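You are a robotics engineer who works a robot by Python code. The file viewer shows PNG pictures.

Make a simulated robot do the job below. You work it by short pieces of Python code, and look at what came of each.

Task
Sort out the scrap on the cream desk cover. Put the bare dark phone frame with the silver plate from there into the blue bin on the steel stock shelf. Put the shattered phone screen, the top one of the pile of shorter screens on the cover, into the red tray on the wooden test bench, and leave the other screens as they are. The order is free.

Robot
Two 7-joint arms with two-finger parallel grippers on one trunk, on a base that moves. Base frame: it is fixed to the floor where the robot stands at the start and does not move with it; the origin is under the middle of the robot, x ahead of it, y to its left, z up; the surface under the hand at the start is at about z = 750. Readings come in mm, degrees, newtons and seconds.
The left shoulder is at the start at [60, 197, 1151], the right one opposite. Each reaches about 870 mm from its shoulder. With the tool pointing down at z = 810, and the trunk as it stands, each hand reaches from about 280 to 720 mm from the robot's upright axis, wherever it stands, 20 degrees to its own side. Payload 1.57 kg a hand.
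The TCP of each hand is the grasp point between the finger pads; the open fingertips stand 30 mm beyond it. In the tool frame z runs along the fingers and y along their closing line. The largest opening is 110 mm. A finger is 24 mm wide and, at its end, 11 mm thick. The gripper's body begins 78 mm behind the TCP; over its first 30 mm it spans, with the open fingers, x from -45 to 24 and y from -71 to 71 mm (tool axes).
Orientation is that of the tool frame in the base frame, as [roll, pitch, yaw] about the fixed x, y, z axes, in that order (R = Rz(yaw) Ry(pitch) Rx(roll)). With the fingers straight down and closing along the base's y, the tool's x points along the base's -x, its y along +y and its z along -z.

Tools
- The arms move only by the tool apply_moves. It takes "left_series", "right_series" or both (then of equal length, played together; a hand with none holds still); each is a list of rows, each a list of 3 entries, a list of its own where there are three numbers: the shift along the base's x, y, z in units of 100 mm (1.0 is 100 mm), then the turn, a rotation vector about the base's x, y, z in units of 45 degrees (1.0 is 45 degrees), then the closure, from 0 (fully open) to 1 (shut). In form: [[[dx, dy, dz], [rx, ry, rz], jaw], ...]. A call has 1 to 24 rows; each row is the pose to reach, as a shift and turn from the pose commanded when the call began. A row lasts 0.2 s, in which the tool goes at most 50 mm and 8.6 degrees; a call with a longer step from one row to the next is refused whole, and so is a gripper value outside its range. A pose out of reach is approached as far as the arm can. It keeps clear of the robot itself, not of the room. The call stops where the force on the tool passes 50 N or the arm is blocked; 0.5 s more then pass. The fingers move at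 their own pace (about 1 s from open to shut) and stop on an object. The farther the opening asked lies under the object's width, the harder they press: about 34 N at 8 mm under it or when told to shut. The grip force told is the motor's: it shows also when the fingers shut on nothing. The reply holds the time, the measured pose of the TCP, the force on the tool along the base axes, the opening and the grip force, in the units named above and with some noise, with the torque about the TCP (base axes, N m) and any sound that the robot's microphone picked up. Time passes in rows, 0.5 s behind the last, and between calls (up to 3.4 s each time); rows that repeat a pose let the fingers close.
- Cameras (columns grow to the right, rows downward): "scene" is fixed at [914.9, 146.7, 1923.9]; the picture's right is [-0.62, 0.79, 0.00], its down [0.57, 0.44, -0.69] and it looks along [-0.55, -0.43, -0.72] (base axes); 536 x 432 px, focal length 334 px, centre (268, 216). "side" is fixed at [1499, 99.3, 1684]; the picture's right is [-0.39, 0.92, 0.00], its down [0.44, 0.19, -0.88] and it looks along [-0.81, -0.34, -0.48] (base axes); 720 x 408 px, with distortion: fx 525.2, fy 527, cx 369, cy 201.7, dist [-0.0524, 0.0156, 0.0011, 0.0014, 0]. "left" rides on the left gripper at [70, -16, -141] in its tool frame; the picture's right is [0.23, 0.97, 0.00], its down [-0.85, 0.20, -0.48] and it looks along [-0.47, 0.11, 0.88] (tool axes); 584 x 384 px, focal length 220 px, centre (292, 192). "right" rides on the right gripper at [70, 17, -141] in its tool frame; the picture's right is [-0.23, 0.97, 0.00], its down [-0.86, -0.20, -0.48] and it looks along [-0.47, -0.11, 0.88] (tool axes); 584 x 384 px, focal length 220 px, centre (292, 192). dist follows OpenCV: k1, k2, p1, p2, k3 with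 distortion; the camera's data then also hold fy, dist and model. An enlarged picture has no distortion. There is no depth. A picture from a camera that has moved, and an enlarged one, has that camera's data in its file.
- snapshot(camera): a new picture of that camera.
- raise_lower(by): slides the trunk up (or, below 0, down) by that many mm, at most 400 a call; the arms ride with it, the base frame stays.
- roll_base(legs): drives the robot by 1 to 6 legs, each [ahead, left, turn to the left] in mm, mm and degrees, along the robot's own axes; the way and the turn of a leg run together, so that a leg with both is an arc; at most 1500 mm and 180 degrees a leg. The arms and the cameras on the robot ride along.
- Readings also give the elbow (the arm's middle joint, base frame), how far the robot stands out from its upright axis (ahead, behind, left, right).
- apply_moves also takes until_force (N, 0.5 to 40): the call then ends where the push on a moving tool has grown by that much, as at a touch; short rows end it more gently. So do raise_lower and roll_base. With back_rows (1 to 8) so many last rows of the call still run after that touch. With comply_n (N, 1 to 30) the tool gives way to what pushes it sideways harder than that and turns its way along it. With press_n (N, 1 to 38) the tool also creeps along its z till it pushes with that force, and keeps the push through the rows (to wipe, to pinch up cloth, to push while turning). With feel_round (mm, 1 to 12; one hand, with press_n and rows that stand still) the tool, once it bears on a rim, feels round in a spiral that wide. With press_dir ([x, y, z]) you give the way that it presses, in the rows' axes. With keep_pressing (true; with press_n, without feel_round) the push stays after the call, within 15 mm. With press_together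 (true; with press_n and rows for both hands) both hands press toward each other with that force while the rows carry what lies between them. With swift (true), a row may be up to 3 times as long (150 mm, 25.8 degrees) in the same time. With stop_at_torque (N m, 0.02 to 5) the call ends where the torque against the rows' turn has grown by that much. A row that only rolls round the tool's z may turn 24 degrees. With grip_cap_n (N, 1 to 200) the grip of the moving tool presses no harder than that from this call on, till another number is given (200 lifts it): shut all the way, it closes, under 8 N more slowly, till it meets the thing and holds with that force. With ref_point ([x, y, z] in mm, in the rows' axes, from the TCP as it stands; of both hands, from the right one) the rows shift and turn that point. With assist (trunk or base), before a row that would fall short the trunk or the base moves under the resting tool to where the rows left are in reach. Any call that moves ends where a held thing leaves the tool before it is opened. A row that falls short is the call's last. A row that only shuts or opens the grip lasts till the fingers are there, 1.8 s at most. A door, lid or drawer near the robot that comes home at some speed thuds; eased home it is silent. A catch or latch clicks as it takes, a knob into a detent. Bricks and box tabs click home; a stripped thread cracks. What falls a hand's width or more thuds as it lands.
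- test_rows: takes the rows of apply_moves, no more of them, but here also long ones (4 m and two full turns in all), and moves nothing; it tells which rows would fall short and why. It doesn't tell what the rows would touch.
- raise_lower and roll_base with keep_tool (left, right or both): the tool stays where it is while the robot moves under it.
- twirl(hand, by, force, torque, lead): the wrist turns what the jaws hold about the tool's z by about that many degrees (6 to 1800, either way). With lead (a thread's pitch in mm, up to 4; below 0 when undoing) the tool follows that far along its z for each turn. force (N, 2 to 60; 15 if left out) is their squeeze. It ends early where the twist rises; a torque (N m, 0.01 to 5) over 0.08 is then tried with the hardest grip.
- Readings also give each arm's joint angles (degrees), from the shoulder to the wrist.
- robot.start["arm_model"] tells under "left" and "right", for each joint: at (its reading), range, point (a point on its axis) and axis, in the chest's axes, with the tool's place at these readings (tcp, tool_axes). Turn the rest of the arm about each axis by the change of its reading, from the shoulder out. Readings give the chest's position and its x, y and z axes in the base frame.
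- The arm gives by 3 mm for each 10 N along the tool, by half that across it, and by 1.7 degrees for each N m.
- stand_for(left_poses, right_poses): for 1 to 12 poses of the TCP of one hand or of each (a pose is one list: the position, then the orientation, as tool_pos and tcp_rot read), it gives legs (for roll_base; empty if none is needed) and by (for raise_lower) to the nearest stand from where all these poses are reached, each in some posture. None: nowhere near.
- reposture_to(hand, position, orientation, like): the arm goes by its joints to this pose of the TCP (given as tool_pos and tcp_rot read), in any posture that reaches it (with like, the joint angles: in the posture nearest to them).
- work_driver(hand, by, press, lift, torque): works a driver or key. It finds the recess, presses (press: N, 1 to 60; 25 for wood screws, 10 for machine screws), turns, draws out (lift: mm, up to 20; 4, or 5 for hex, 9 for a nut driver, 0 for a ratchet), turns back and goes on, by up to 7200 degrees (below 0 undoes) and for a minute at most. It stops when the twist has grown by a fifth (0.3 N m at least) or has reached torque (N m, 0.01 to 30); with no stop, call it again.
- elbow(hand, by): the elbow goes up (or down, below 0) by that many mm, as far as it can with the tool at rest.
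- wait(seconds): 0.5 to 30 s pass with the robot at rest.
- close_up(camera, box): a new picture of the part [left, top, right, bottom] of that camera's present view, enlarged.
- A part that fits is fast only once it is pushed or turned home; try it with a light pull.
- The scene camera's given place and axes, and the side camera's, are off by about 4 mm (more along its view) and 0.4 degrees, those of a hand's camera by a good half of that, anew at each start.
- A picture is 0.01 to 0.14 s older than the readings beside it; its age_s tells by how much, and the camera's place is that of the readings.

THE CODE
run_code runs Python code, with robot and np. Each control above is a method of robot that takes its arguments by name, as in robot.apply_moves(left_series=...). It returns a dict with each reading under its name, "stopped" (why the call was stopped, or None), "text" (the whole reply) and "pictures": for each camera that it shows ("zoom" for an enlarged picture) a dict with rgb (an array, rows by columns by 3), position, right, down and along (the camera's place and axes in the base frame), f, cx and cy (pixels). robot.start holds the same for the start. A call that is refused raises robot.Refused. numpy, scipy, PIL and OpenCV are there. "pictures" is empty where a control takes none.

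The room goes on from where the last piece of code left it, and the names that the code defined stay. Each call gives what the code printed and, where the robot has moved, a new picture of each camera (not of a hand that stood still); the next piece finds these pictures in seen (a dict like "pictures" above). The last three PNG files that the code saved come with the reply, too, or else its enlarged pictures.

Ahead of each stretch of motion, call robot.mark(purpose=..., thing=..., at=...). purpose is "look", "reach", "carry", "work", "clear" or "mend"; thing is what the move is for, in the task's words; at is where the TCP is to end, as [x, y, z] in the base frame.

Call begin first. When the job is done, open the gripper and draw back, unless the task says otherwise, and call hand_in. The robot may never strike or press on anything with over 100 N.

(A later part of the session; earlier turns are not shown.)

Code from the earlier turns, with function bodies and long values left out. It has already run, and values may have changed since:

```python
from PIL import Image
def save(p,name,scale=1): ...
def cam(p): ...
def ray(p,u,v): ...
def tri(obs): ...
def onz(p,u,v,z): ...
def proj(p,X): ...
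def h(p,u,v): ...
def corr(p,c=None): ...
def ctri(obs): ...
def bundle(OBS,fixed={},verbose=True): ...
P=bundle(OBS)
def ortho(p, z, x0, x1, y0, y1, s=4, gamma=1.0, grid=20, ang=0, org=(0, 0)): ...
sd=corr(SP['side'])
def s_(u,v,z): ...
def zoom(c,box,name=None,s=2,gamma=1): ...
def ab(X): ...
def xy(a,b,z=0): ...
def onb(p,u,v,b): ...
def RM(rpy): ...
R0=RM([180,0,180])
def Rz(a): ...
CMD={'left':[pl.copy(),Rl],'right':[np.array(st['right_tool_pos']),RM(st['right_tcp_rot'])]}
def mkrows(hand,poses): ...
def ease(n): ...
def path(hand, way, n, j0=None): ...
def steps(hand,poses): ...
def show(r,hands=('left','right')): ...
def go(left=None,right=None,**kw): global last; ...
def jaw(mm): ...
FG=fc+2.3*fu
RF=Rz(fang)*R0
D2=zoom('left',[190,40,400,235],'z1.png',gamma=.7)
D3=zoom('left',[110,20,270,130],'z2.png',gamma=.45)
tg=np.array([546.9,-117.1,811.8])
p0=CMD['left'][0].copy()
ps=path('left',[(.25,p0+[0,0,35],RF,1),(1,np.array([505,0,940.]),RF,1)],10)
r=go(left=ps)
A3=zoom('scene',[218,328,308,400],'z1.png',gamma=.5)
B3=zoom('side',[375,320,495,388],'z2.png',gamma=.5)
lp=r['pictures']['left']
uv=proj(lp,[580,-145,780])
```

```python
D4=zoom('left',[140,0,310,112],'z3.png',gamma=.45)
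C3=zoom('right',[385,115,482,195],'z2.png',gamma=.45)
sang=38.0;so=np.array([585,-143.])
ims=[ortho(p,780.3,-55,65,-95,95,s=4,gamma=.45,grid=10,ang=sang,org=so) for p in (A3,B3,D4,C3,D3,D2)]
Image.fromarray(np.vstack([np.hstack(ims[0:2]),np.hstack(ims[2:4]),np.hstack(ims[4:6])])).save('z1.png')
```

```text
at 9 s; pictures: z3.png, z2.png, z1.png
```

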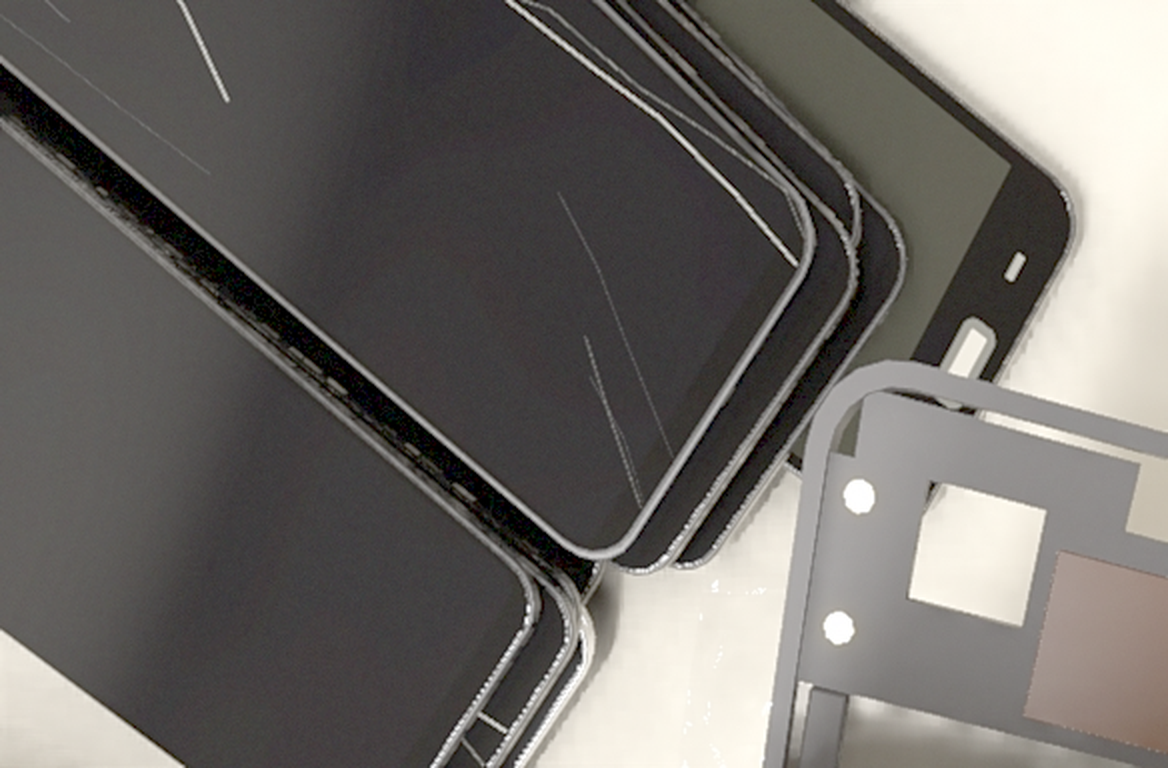

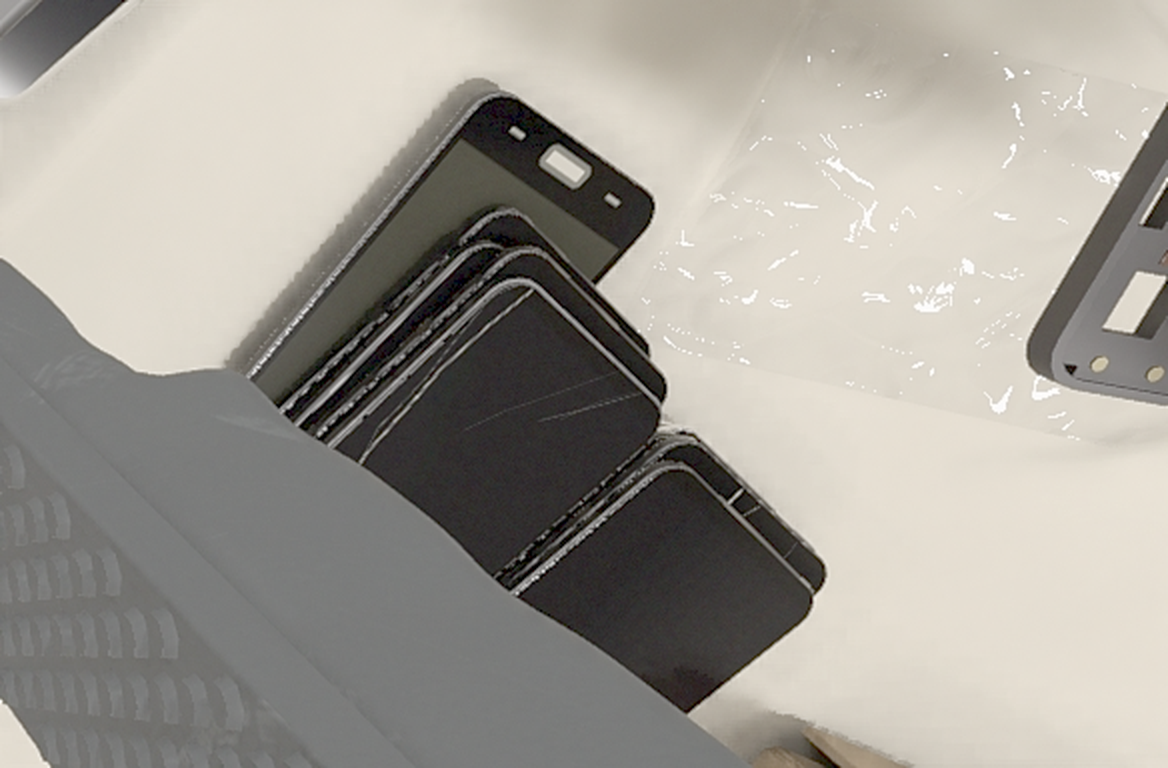

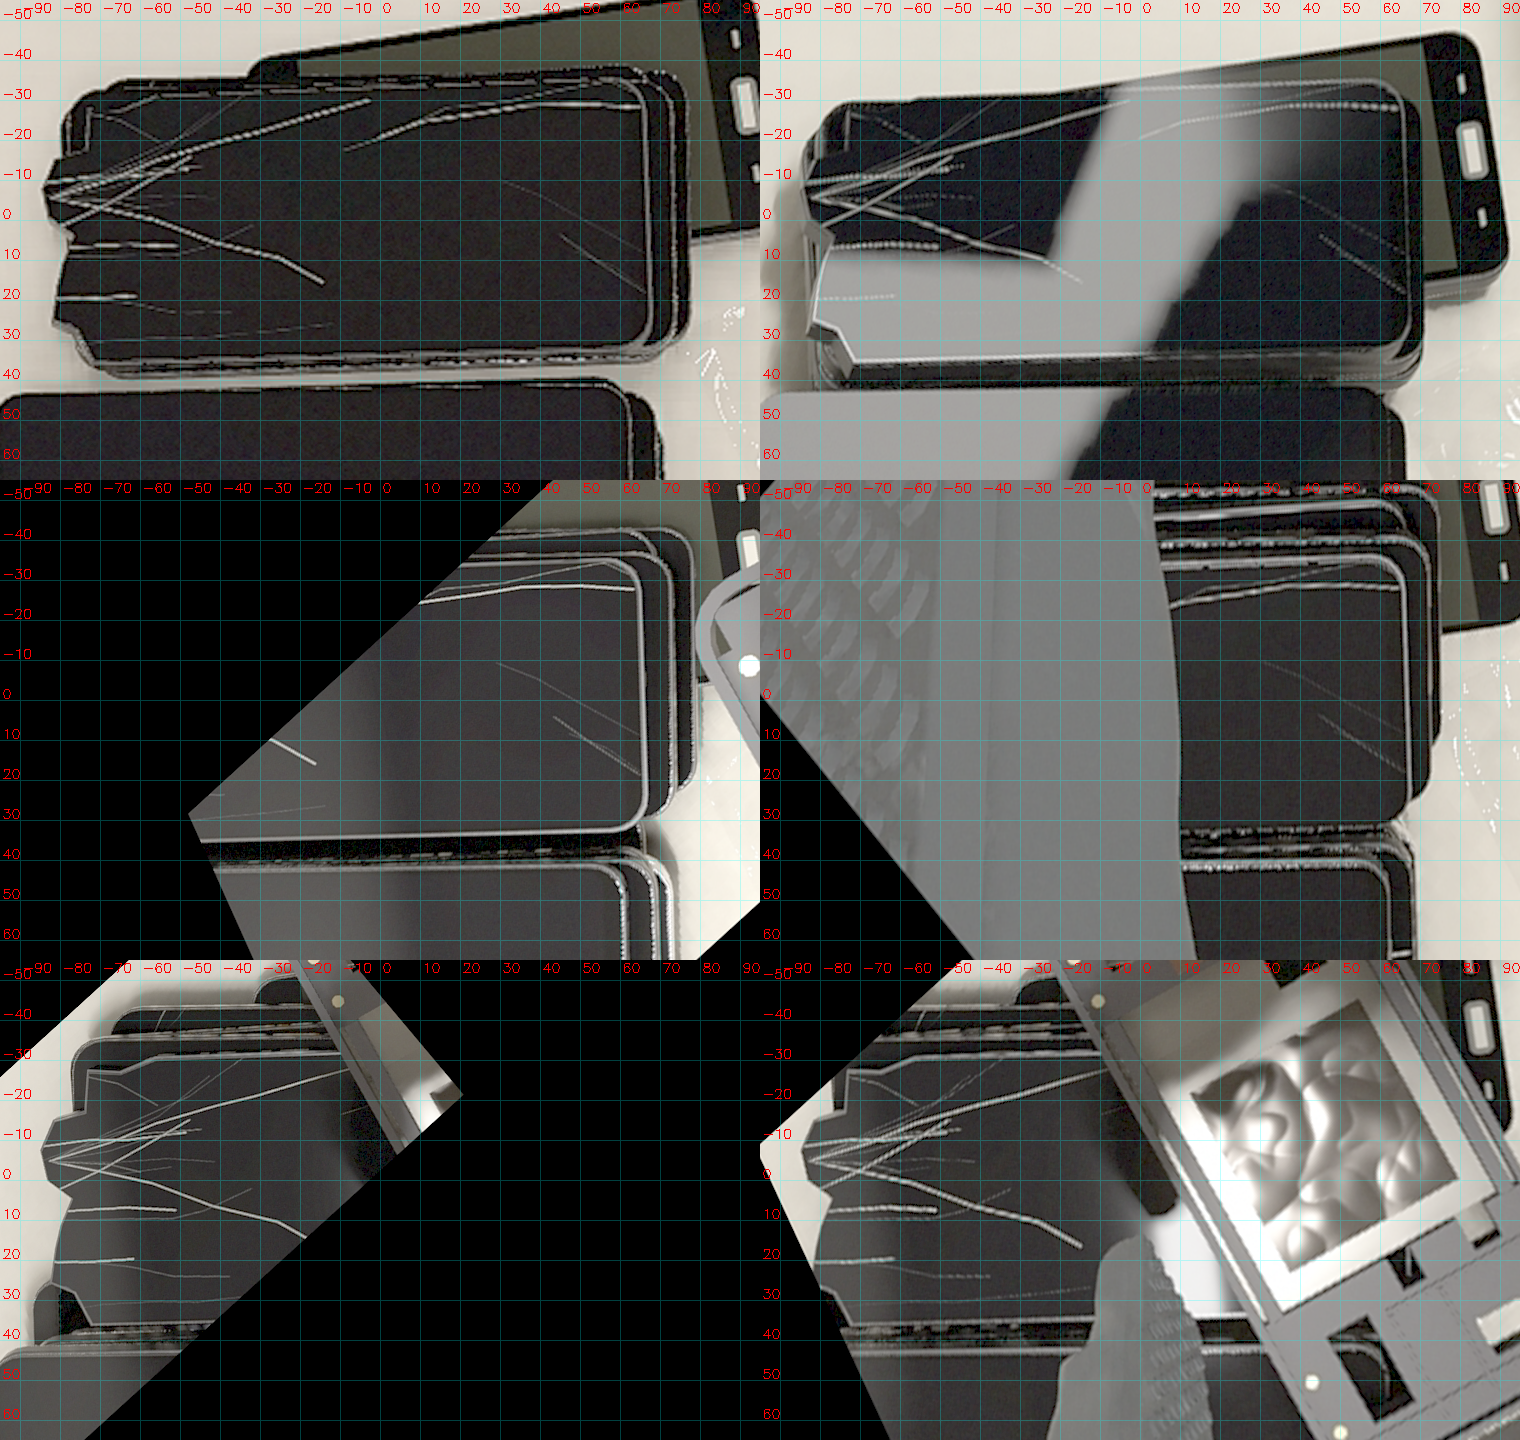

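```python
print('desk end',[ab(onz(sd,u/2,v/2,750)) for u,v in ((330,503),(440,484),(588,455))])
sang=39.2
sv=np.array([np.cos(np.radians(sang)),np.sin(np.radians(sang)),0]);su=np.array([-sv[1],sv[0],0])
def S3(v,u,z): return np.array([so[0],so[1],z])+sv*v+su*u
def vu(X): d=np.array(X,float)-[so[0],so[1],0];return np.array([d@sv,d@su,d[2]])
RS=Rz(sang-90)*R0
CMD['right'][0]=np.array([364.1,-418.0,1171.0])
tg=S3(-21,-6,835)
n=18
pr=path('right',[(.36,np.array([475,-295,1168.]),Rz(-22)*R0,jaw(98)),(.85,tg+[-6,-6,70],Rz(sang-90+2)*R0,jaw(76)),(1,tg,RS,jaw(76))],n)
pL=path('left',[(.5,np.array([455,150,1010.]),RF,1),(1,np.array([400,220,1050.]),RF,1)],n)
print(steps('right',pr),steps('left',pL))
t=robot.test_rows(left_series=mkrows('left',pL),right_series=mkrows('right',pr));print(t['text'])
if 'every row is in reach' in t['text']:
    robot.mark(purpose='reach',thing='shattered phone screen',at=S3(-21,-6,810).tolist())
    r=go(left=pL,right=pr)
    A4=zoom('scene',[218,318,308,390],'z1.png',gamma=.5);B4=zoom('side',[365,305,485,373],'z2.png',gamma=.5)
    C4=zoom('right',[170,40,430,230],'z3.png',gamma=.5)
```

```text
desk end [array([1077.4, -378.5,  750. ]), array([ 906.4, -368.6,  750. ]), array([ 660.1, -365.2,  750. ])]
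(np.float64(62.69730200961112), np.float64(5.466857986660105)) (np.float64(25.662375318281814), np.float64(0.0))
every row is in reach
Traceback (most recent call last):
  File "code15", line 17, in <module>
    r=go(left=pL,right=pr)
  File "code9", line 30, in go
    r=robot.apply_moves(**a,**kw);last=r
Refused: row 10 steps farther than a row can; nothing moved
at 9 s; pictures: scene, side
```

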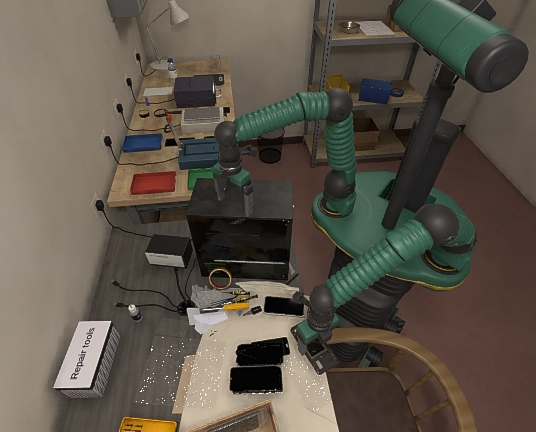

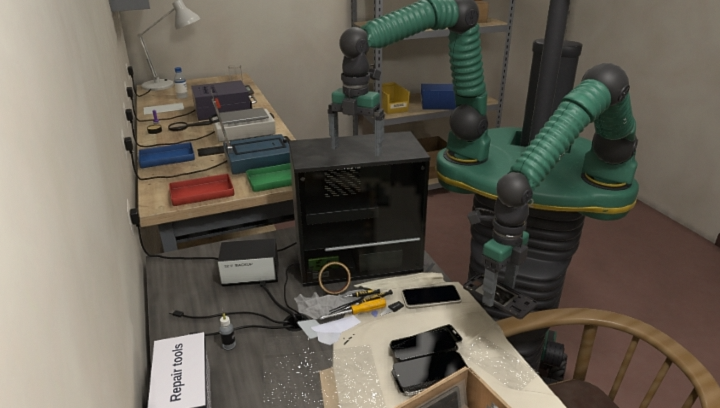

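```python
n=21
pr=path('right',[(.29,np.array([475,-295,1168.]),Rz(-22)*R0,jaw(98)),(.86,tg+[-6,-6,70],Rz(sang-90+2)*R0,jaw(76)),(1,tg,RS,jaw(76))],n)
pL=path('left',[(.4,np.array([455,150,1010.]),RF,1),(1,np.array([400,220,1050.]),RF,1)],n)
print(steps('right',pr),steps('left',pL))
for p,_,_ in pr[:12]: print(p, round((p[0]-475)*.82+(p[1]+534)*.573))
if steps('right',pr)[0]<50:
    robot.mark(purpose='reach',thing='shattered phone screen',at=S3(-21,-6,810).tolist())
    r=go(left=pL,right=pr)
    print(vu(r['right_tool_pos']))
    A4=zoom('scene',[218,318,308,390],'z1.png',gamma=.5);B4=zoom('side',[365,305,485,373],'z2.png',gamma=.5)
    C4=zoom('right',[170,40,430,230],'z3.png',gamma=.5)
```

```text
(np.float64(45.060219067369886), np.float64(4.165296986634688)) (np.float64(26.261165329881003), np.float64(0.0))
[ 367.1 -414.8 1171. ] -20
[ 375.7 -405.5 1171. ] -8
[ 389.2 -391.  1170.9] 12
[ 406.7 -372.3 1170.6] 37
[ 426.8 -350.5 1170.2] 66
[ 447.6 -327.4 1169.5] 96
[ 467.  -304.9 1168.5] 125
[ 483.1 -284.4 1165.6] 150
[ 498.4 -263.7 1151.3] 174
[ 513.1 -243.2 1125.6] 198
[ 526.5 -223.8 1091.2] 220
[ 538.4 -206.3 1051.5] 240
t 14.7 stopped None base [-3.9, 2.8, 0.1] chest [3.4, 1.5, 1151.4]
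left ('tool_pos', [399.1, 219.9, 1050.2]) ('tcp_rot', [-180.0, -0.2, -112.7]) ('ft_force', [-0.7, 0.3, -1.0]) ('wrist_torque', [-0.02, 0.01, -0.02]) ('finger_gap', 74.0) ('grip_force', 19.2) ('joint angles', [16.6, 6.7, 13.1, 121.2, -1.8, 52.2, 64.8]) ('elbow', [130.5, 211.5, 1455.3])
right ('tool_pos', [572.3, -159.6, 836.9]) ('tcp_rot', [180.0, -0.1, 129.4]) ('ft_force', [-0.9, -0.9, 0.7]) ('wrist_torque', [-0.01, -0.03, -0.01]) ('finger_gap', 74.9) ('grip_force', 0.0) ('joint angles', [-7.4, 56.9, -5.0, 81.8, 6.5, 41.5, 50.4]) ('elbow', [339.0, -164.1, 1290.7])
  > left joints allow a turn about the tool's z of: [240.0, -110.0]
  > right joints allow a turn about the tool's z of: [140.0, -260.0]
  > stands out: [630.0, 324.0, 300.0, 288.0]
[-20.3  -4.8 836.9]
at 15 s; pictures: scene, right, left, side, z1.png, z2.png, z3.png
```

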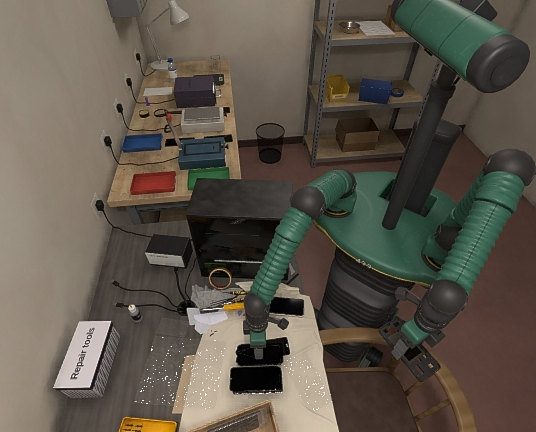

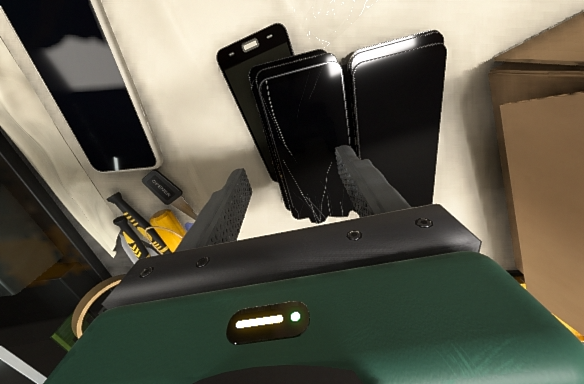

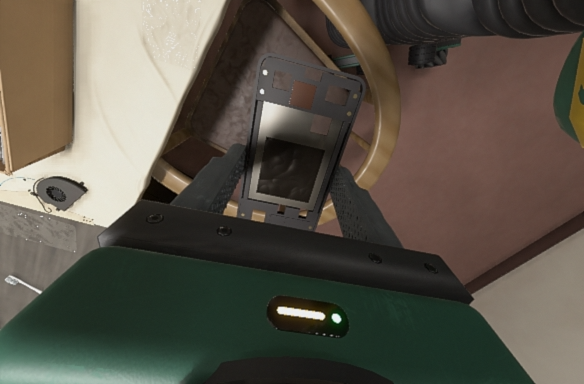

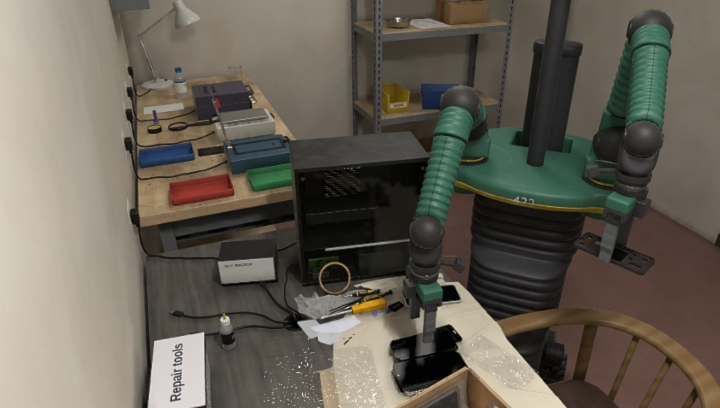

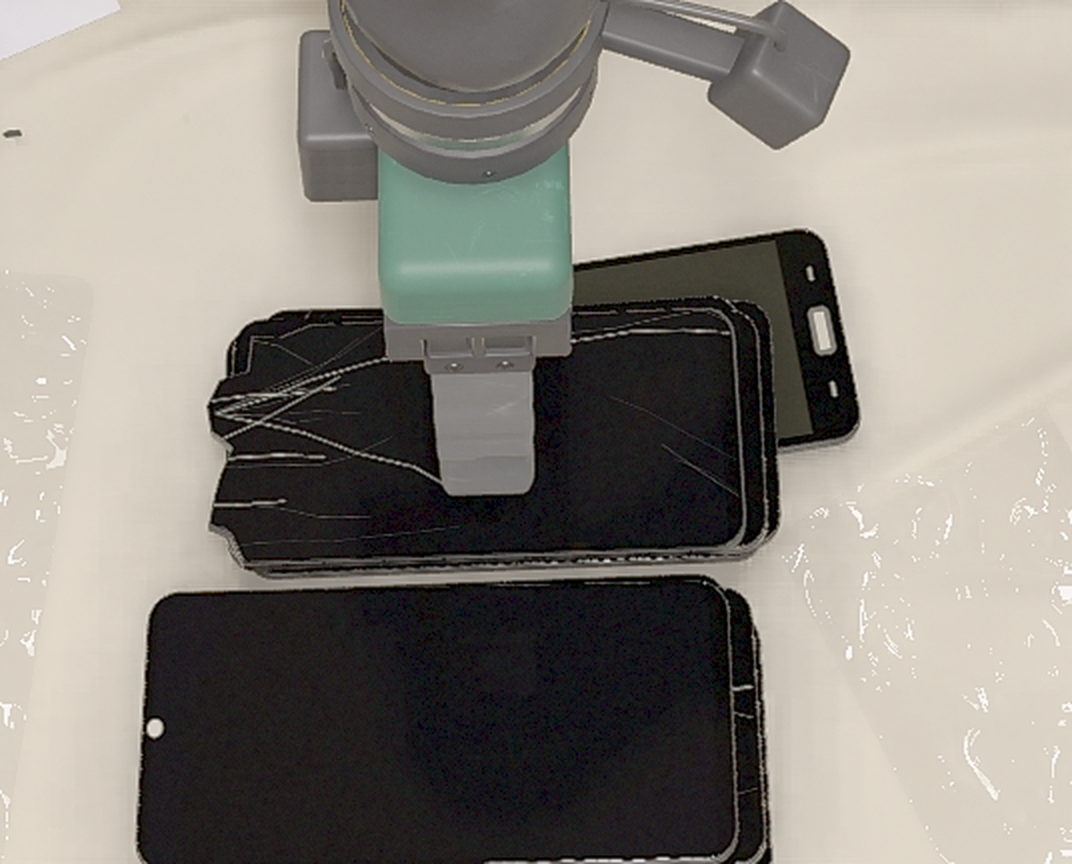

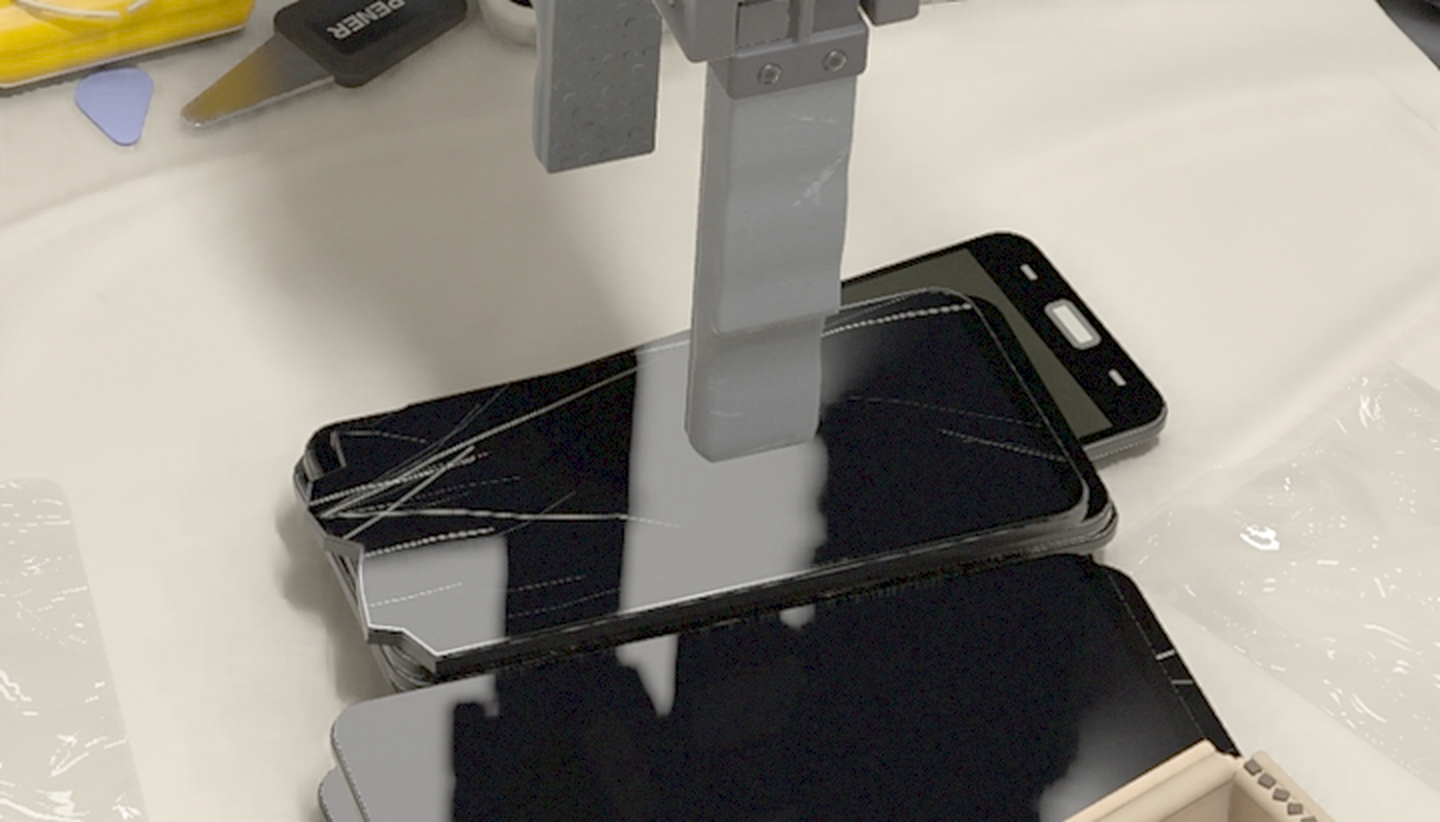

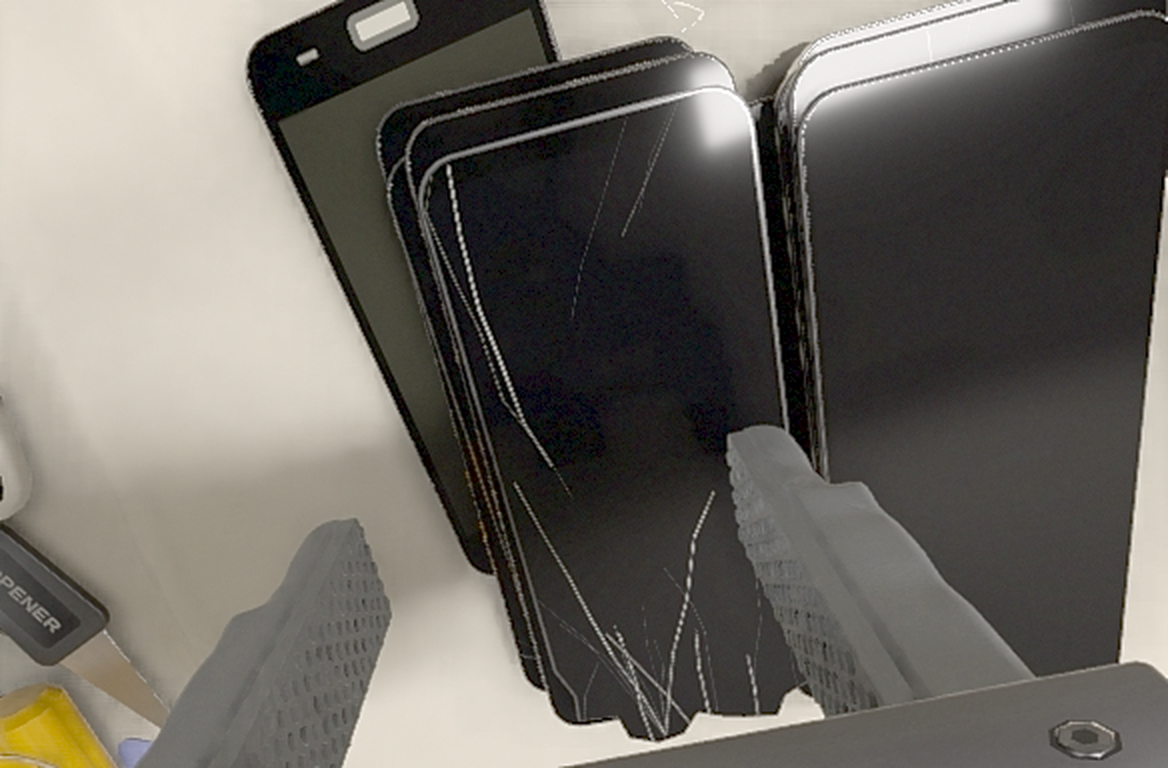

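```python
for o in ([h(A4,454,367),h(B4,769,74)],[h(A4,505,365),h(B4,834,61)],[h(A4,449,496),h(B4,713,461)],[h(A4,526,493),h(B4,811,441)]):
    X,rr=ctri(o);print(vu(X),rr)
ps=[(S3(-21,-6,z),RS,jaw(76)) for z in (830,825,820,816,813.5,812,811,810.2,809.4,808.6,807.8,807)]
r=go(right=ps,until_force=1.8)
print(vu(r['right_tool_pos']))
def look3(name='z1.png'):
    global A5,B5,C5
    A5=zoom('scene',[218,318,308,390]);B5=zoom('side',[365,305,485,373],'z2.png',gamma=.5);C5=zoom('right',[170,35,460,225],'z3.png',gamma=.5)
    ims=[ortho(p,780.3,-70,60,-95,95,s=4,gamma=.45,grid=10,ang=sang,org=so) for p in (A5,C5,A4,C4)]
    Image.fromarray(np.vstack([np.hstack(ims[0:2]),np.hstack(ims[2:4])])).save(name)
look3()
```

```text
[ 32.7 -10.6 909.1] [0.1, 0.1]
[ 32.4   2.4 908.9] [0.1, 0.1]
[ 28.2 -14.7 809.8] [0.1, 0.1]
[ 27.4   6.3 808.5] [0.0, 0.0]
t 17.2 stopped None base [-3.9, 2.8, 0.1] chest [3.4, 1.6, 1151.5]
left ('tool_pos', [398.3, 219.8, 1048.8]) ('tcp_rot', [-180.0, -0.2, -112.7]) ('ft_force', [-0.9, -0.1, -0.2]) ('wrist_torque', [-0.04, 0.01, 0.04]) ('finger_gap', 74.0) ('grip_force', 19.5) ('joint angles', [16.5, 6.6, 13.2, 121.3, -1.8, 52.2, 64.9]) ('elbow', [131.0, 211.7, 1457.0])
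right ('tool_pos', [572.8, -159.8, 811.3]) ('tcp_rot', [180.0, -0.1, 129.4]) ('ft_force', [1.0, 0.6, 1.5]) ('wrist_torque', [0.02, -0.06, 0.01]) ('finger_gap', 74.9) ('grip_force', 0.0) ('joint angles', [-7.2, 60.7, -4.8, 80.1, 6.8, 39.3, 50.2]) ('elbow', [345.2, -162.9, 1274.0])
  > right joints allow a turn about the tool's z of: [140.0, -260.0]
  > stands out: [631.0, 324.0, 300.0, 288.0]
[-20.1  -5.3 811.3]
at 17 s; pictures: scene, right, side, z2.png, z3.png, z1.png
```

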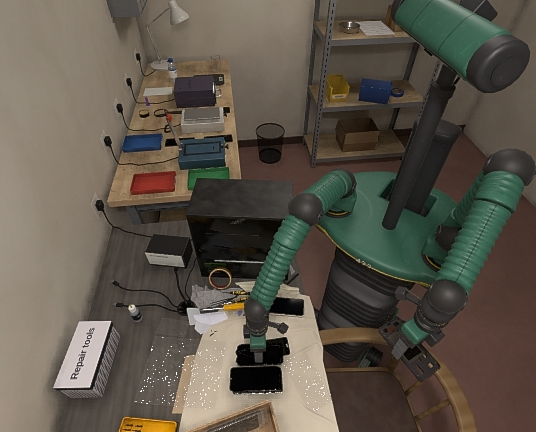

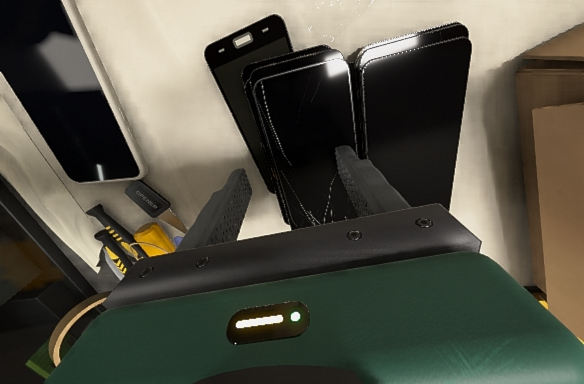

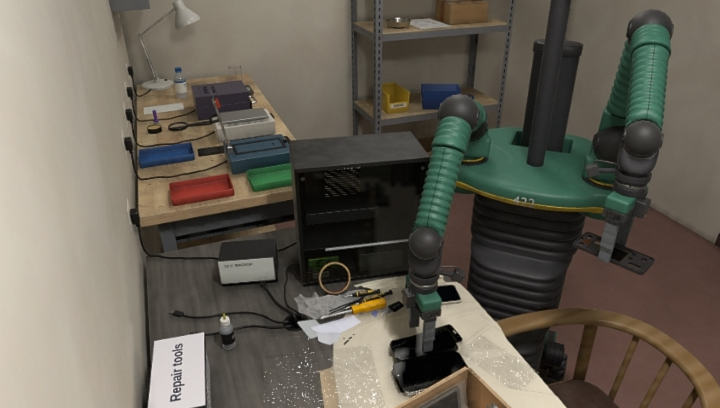

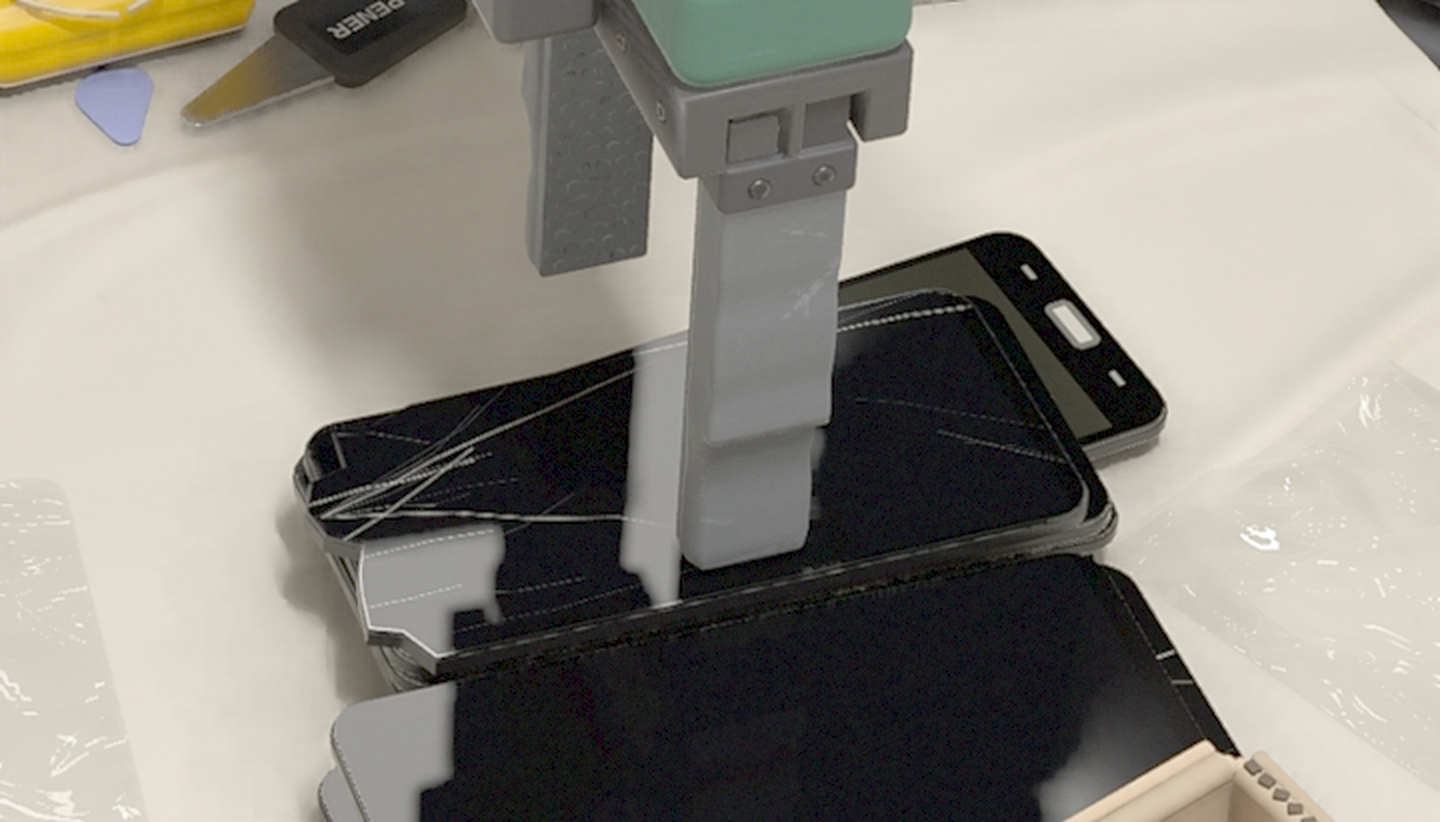

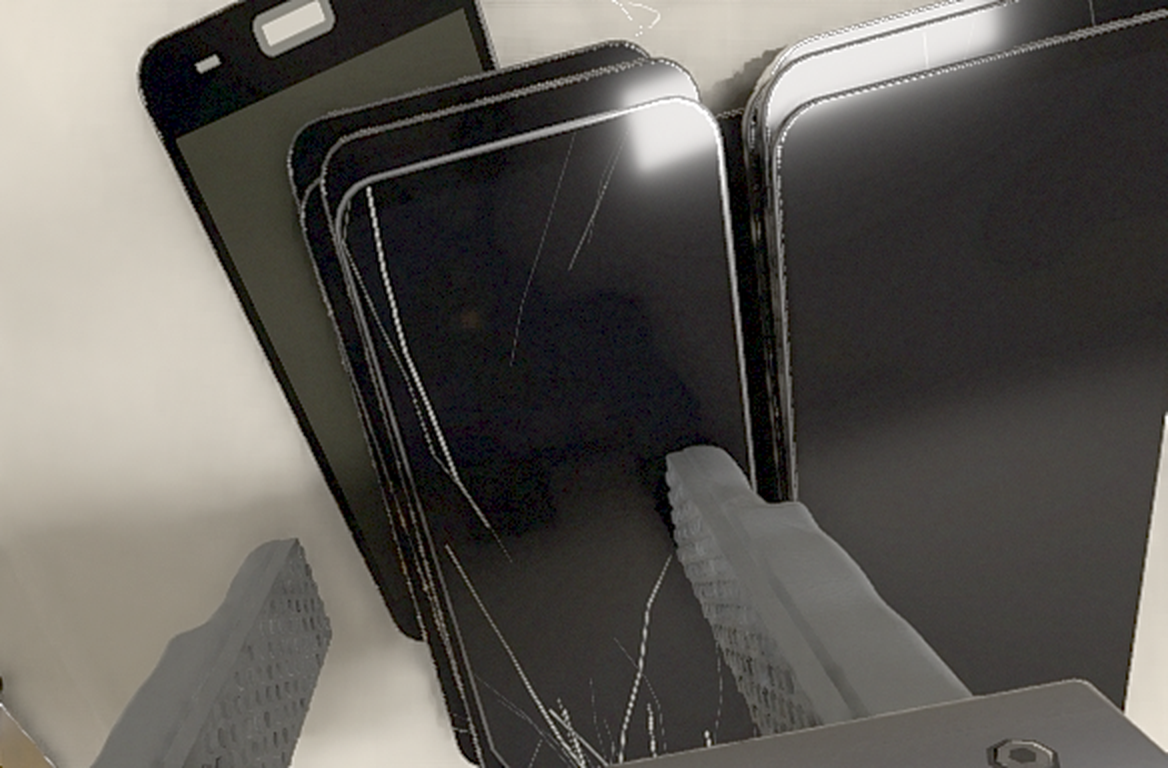

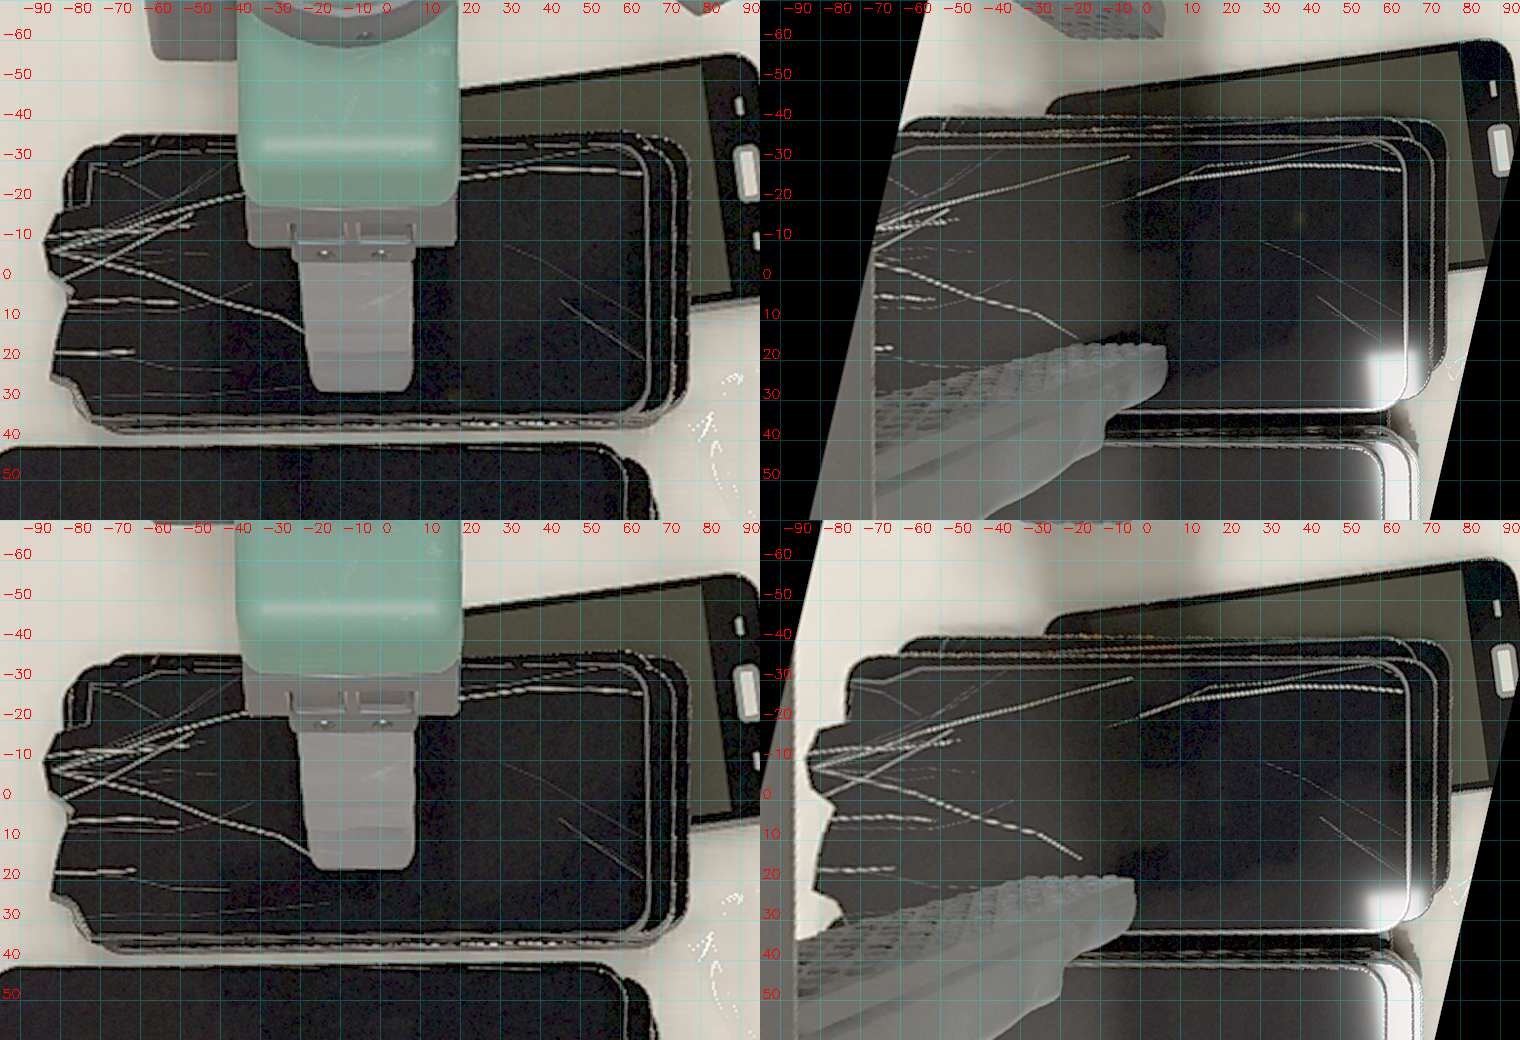

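```python
CMD['right'][0]=S3(-20.3,-5.4,811.2)
robot.mark(purpose='work',thing='shattered phone screen',at=S3(-32.8,-5.4,811).tolist())
ps=[(S3(-20.3-12.5*e,-5.4,811.2),RS,jaw(76)) for e in ease(8)]
r=go(right=ps,press_n=2.5)
print(vu(r['right_tool_pos']))
look3()
```

```text
t 19.2 stopped None base [-3.9, 2.8, 0.1] chest [3.1, 1.9, 1151.5]
left ('tool_pos', [398.1, 220.1, 1048.8]) ('tcp_rot', [-180.0, -0.2, -112.7]) ('ft_force', [-0.4, 0.5, -0.8]) ('wrist_torque', [-0.02, 0.03, 0.03]) ('finger_gap', 74.0) ('grip_force', 18.9) ('joint angles', [16.5, 6.7, 13.2, 121.3, -1.8, 52.2, 65.0]) ('elbow', [131.0, 211.7, 1457.0])
right ('tool_pos', [562.4, -166.3, 810.7]) ('tcp_rot', [179.6, -0.1, 129.5]) ('ft_force', [1.6, 0.5, 3.2]) ('wrist_torque', [0.08, -0.15, 0.0]) ('finger_gap', 75.3) ('grip_force', 0.4) ('joint angles', [-6.3, 59.3, -4.5, 83.6, 6.9, 37.1, 49.1]) ('elbow', [344.3, -169.5, 1280.3])
  > right joints allow a turn about the tool's z of: [140.0, -260.0]
  > stands out: [621.0, 325.0, 300.0, 288.0]
[-32.2  -3.8 810.7]
at 19 s; pictures: scene, right, side, z2.png, z3.png, z1.png
```

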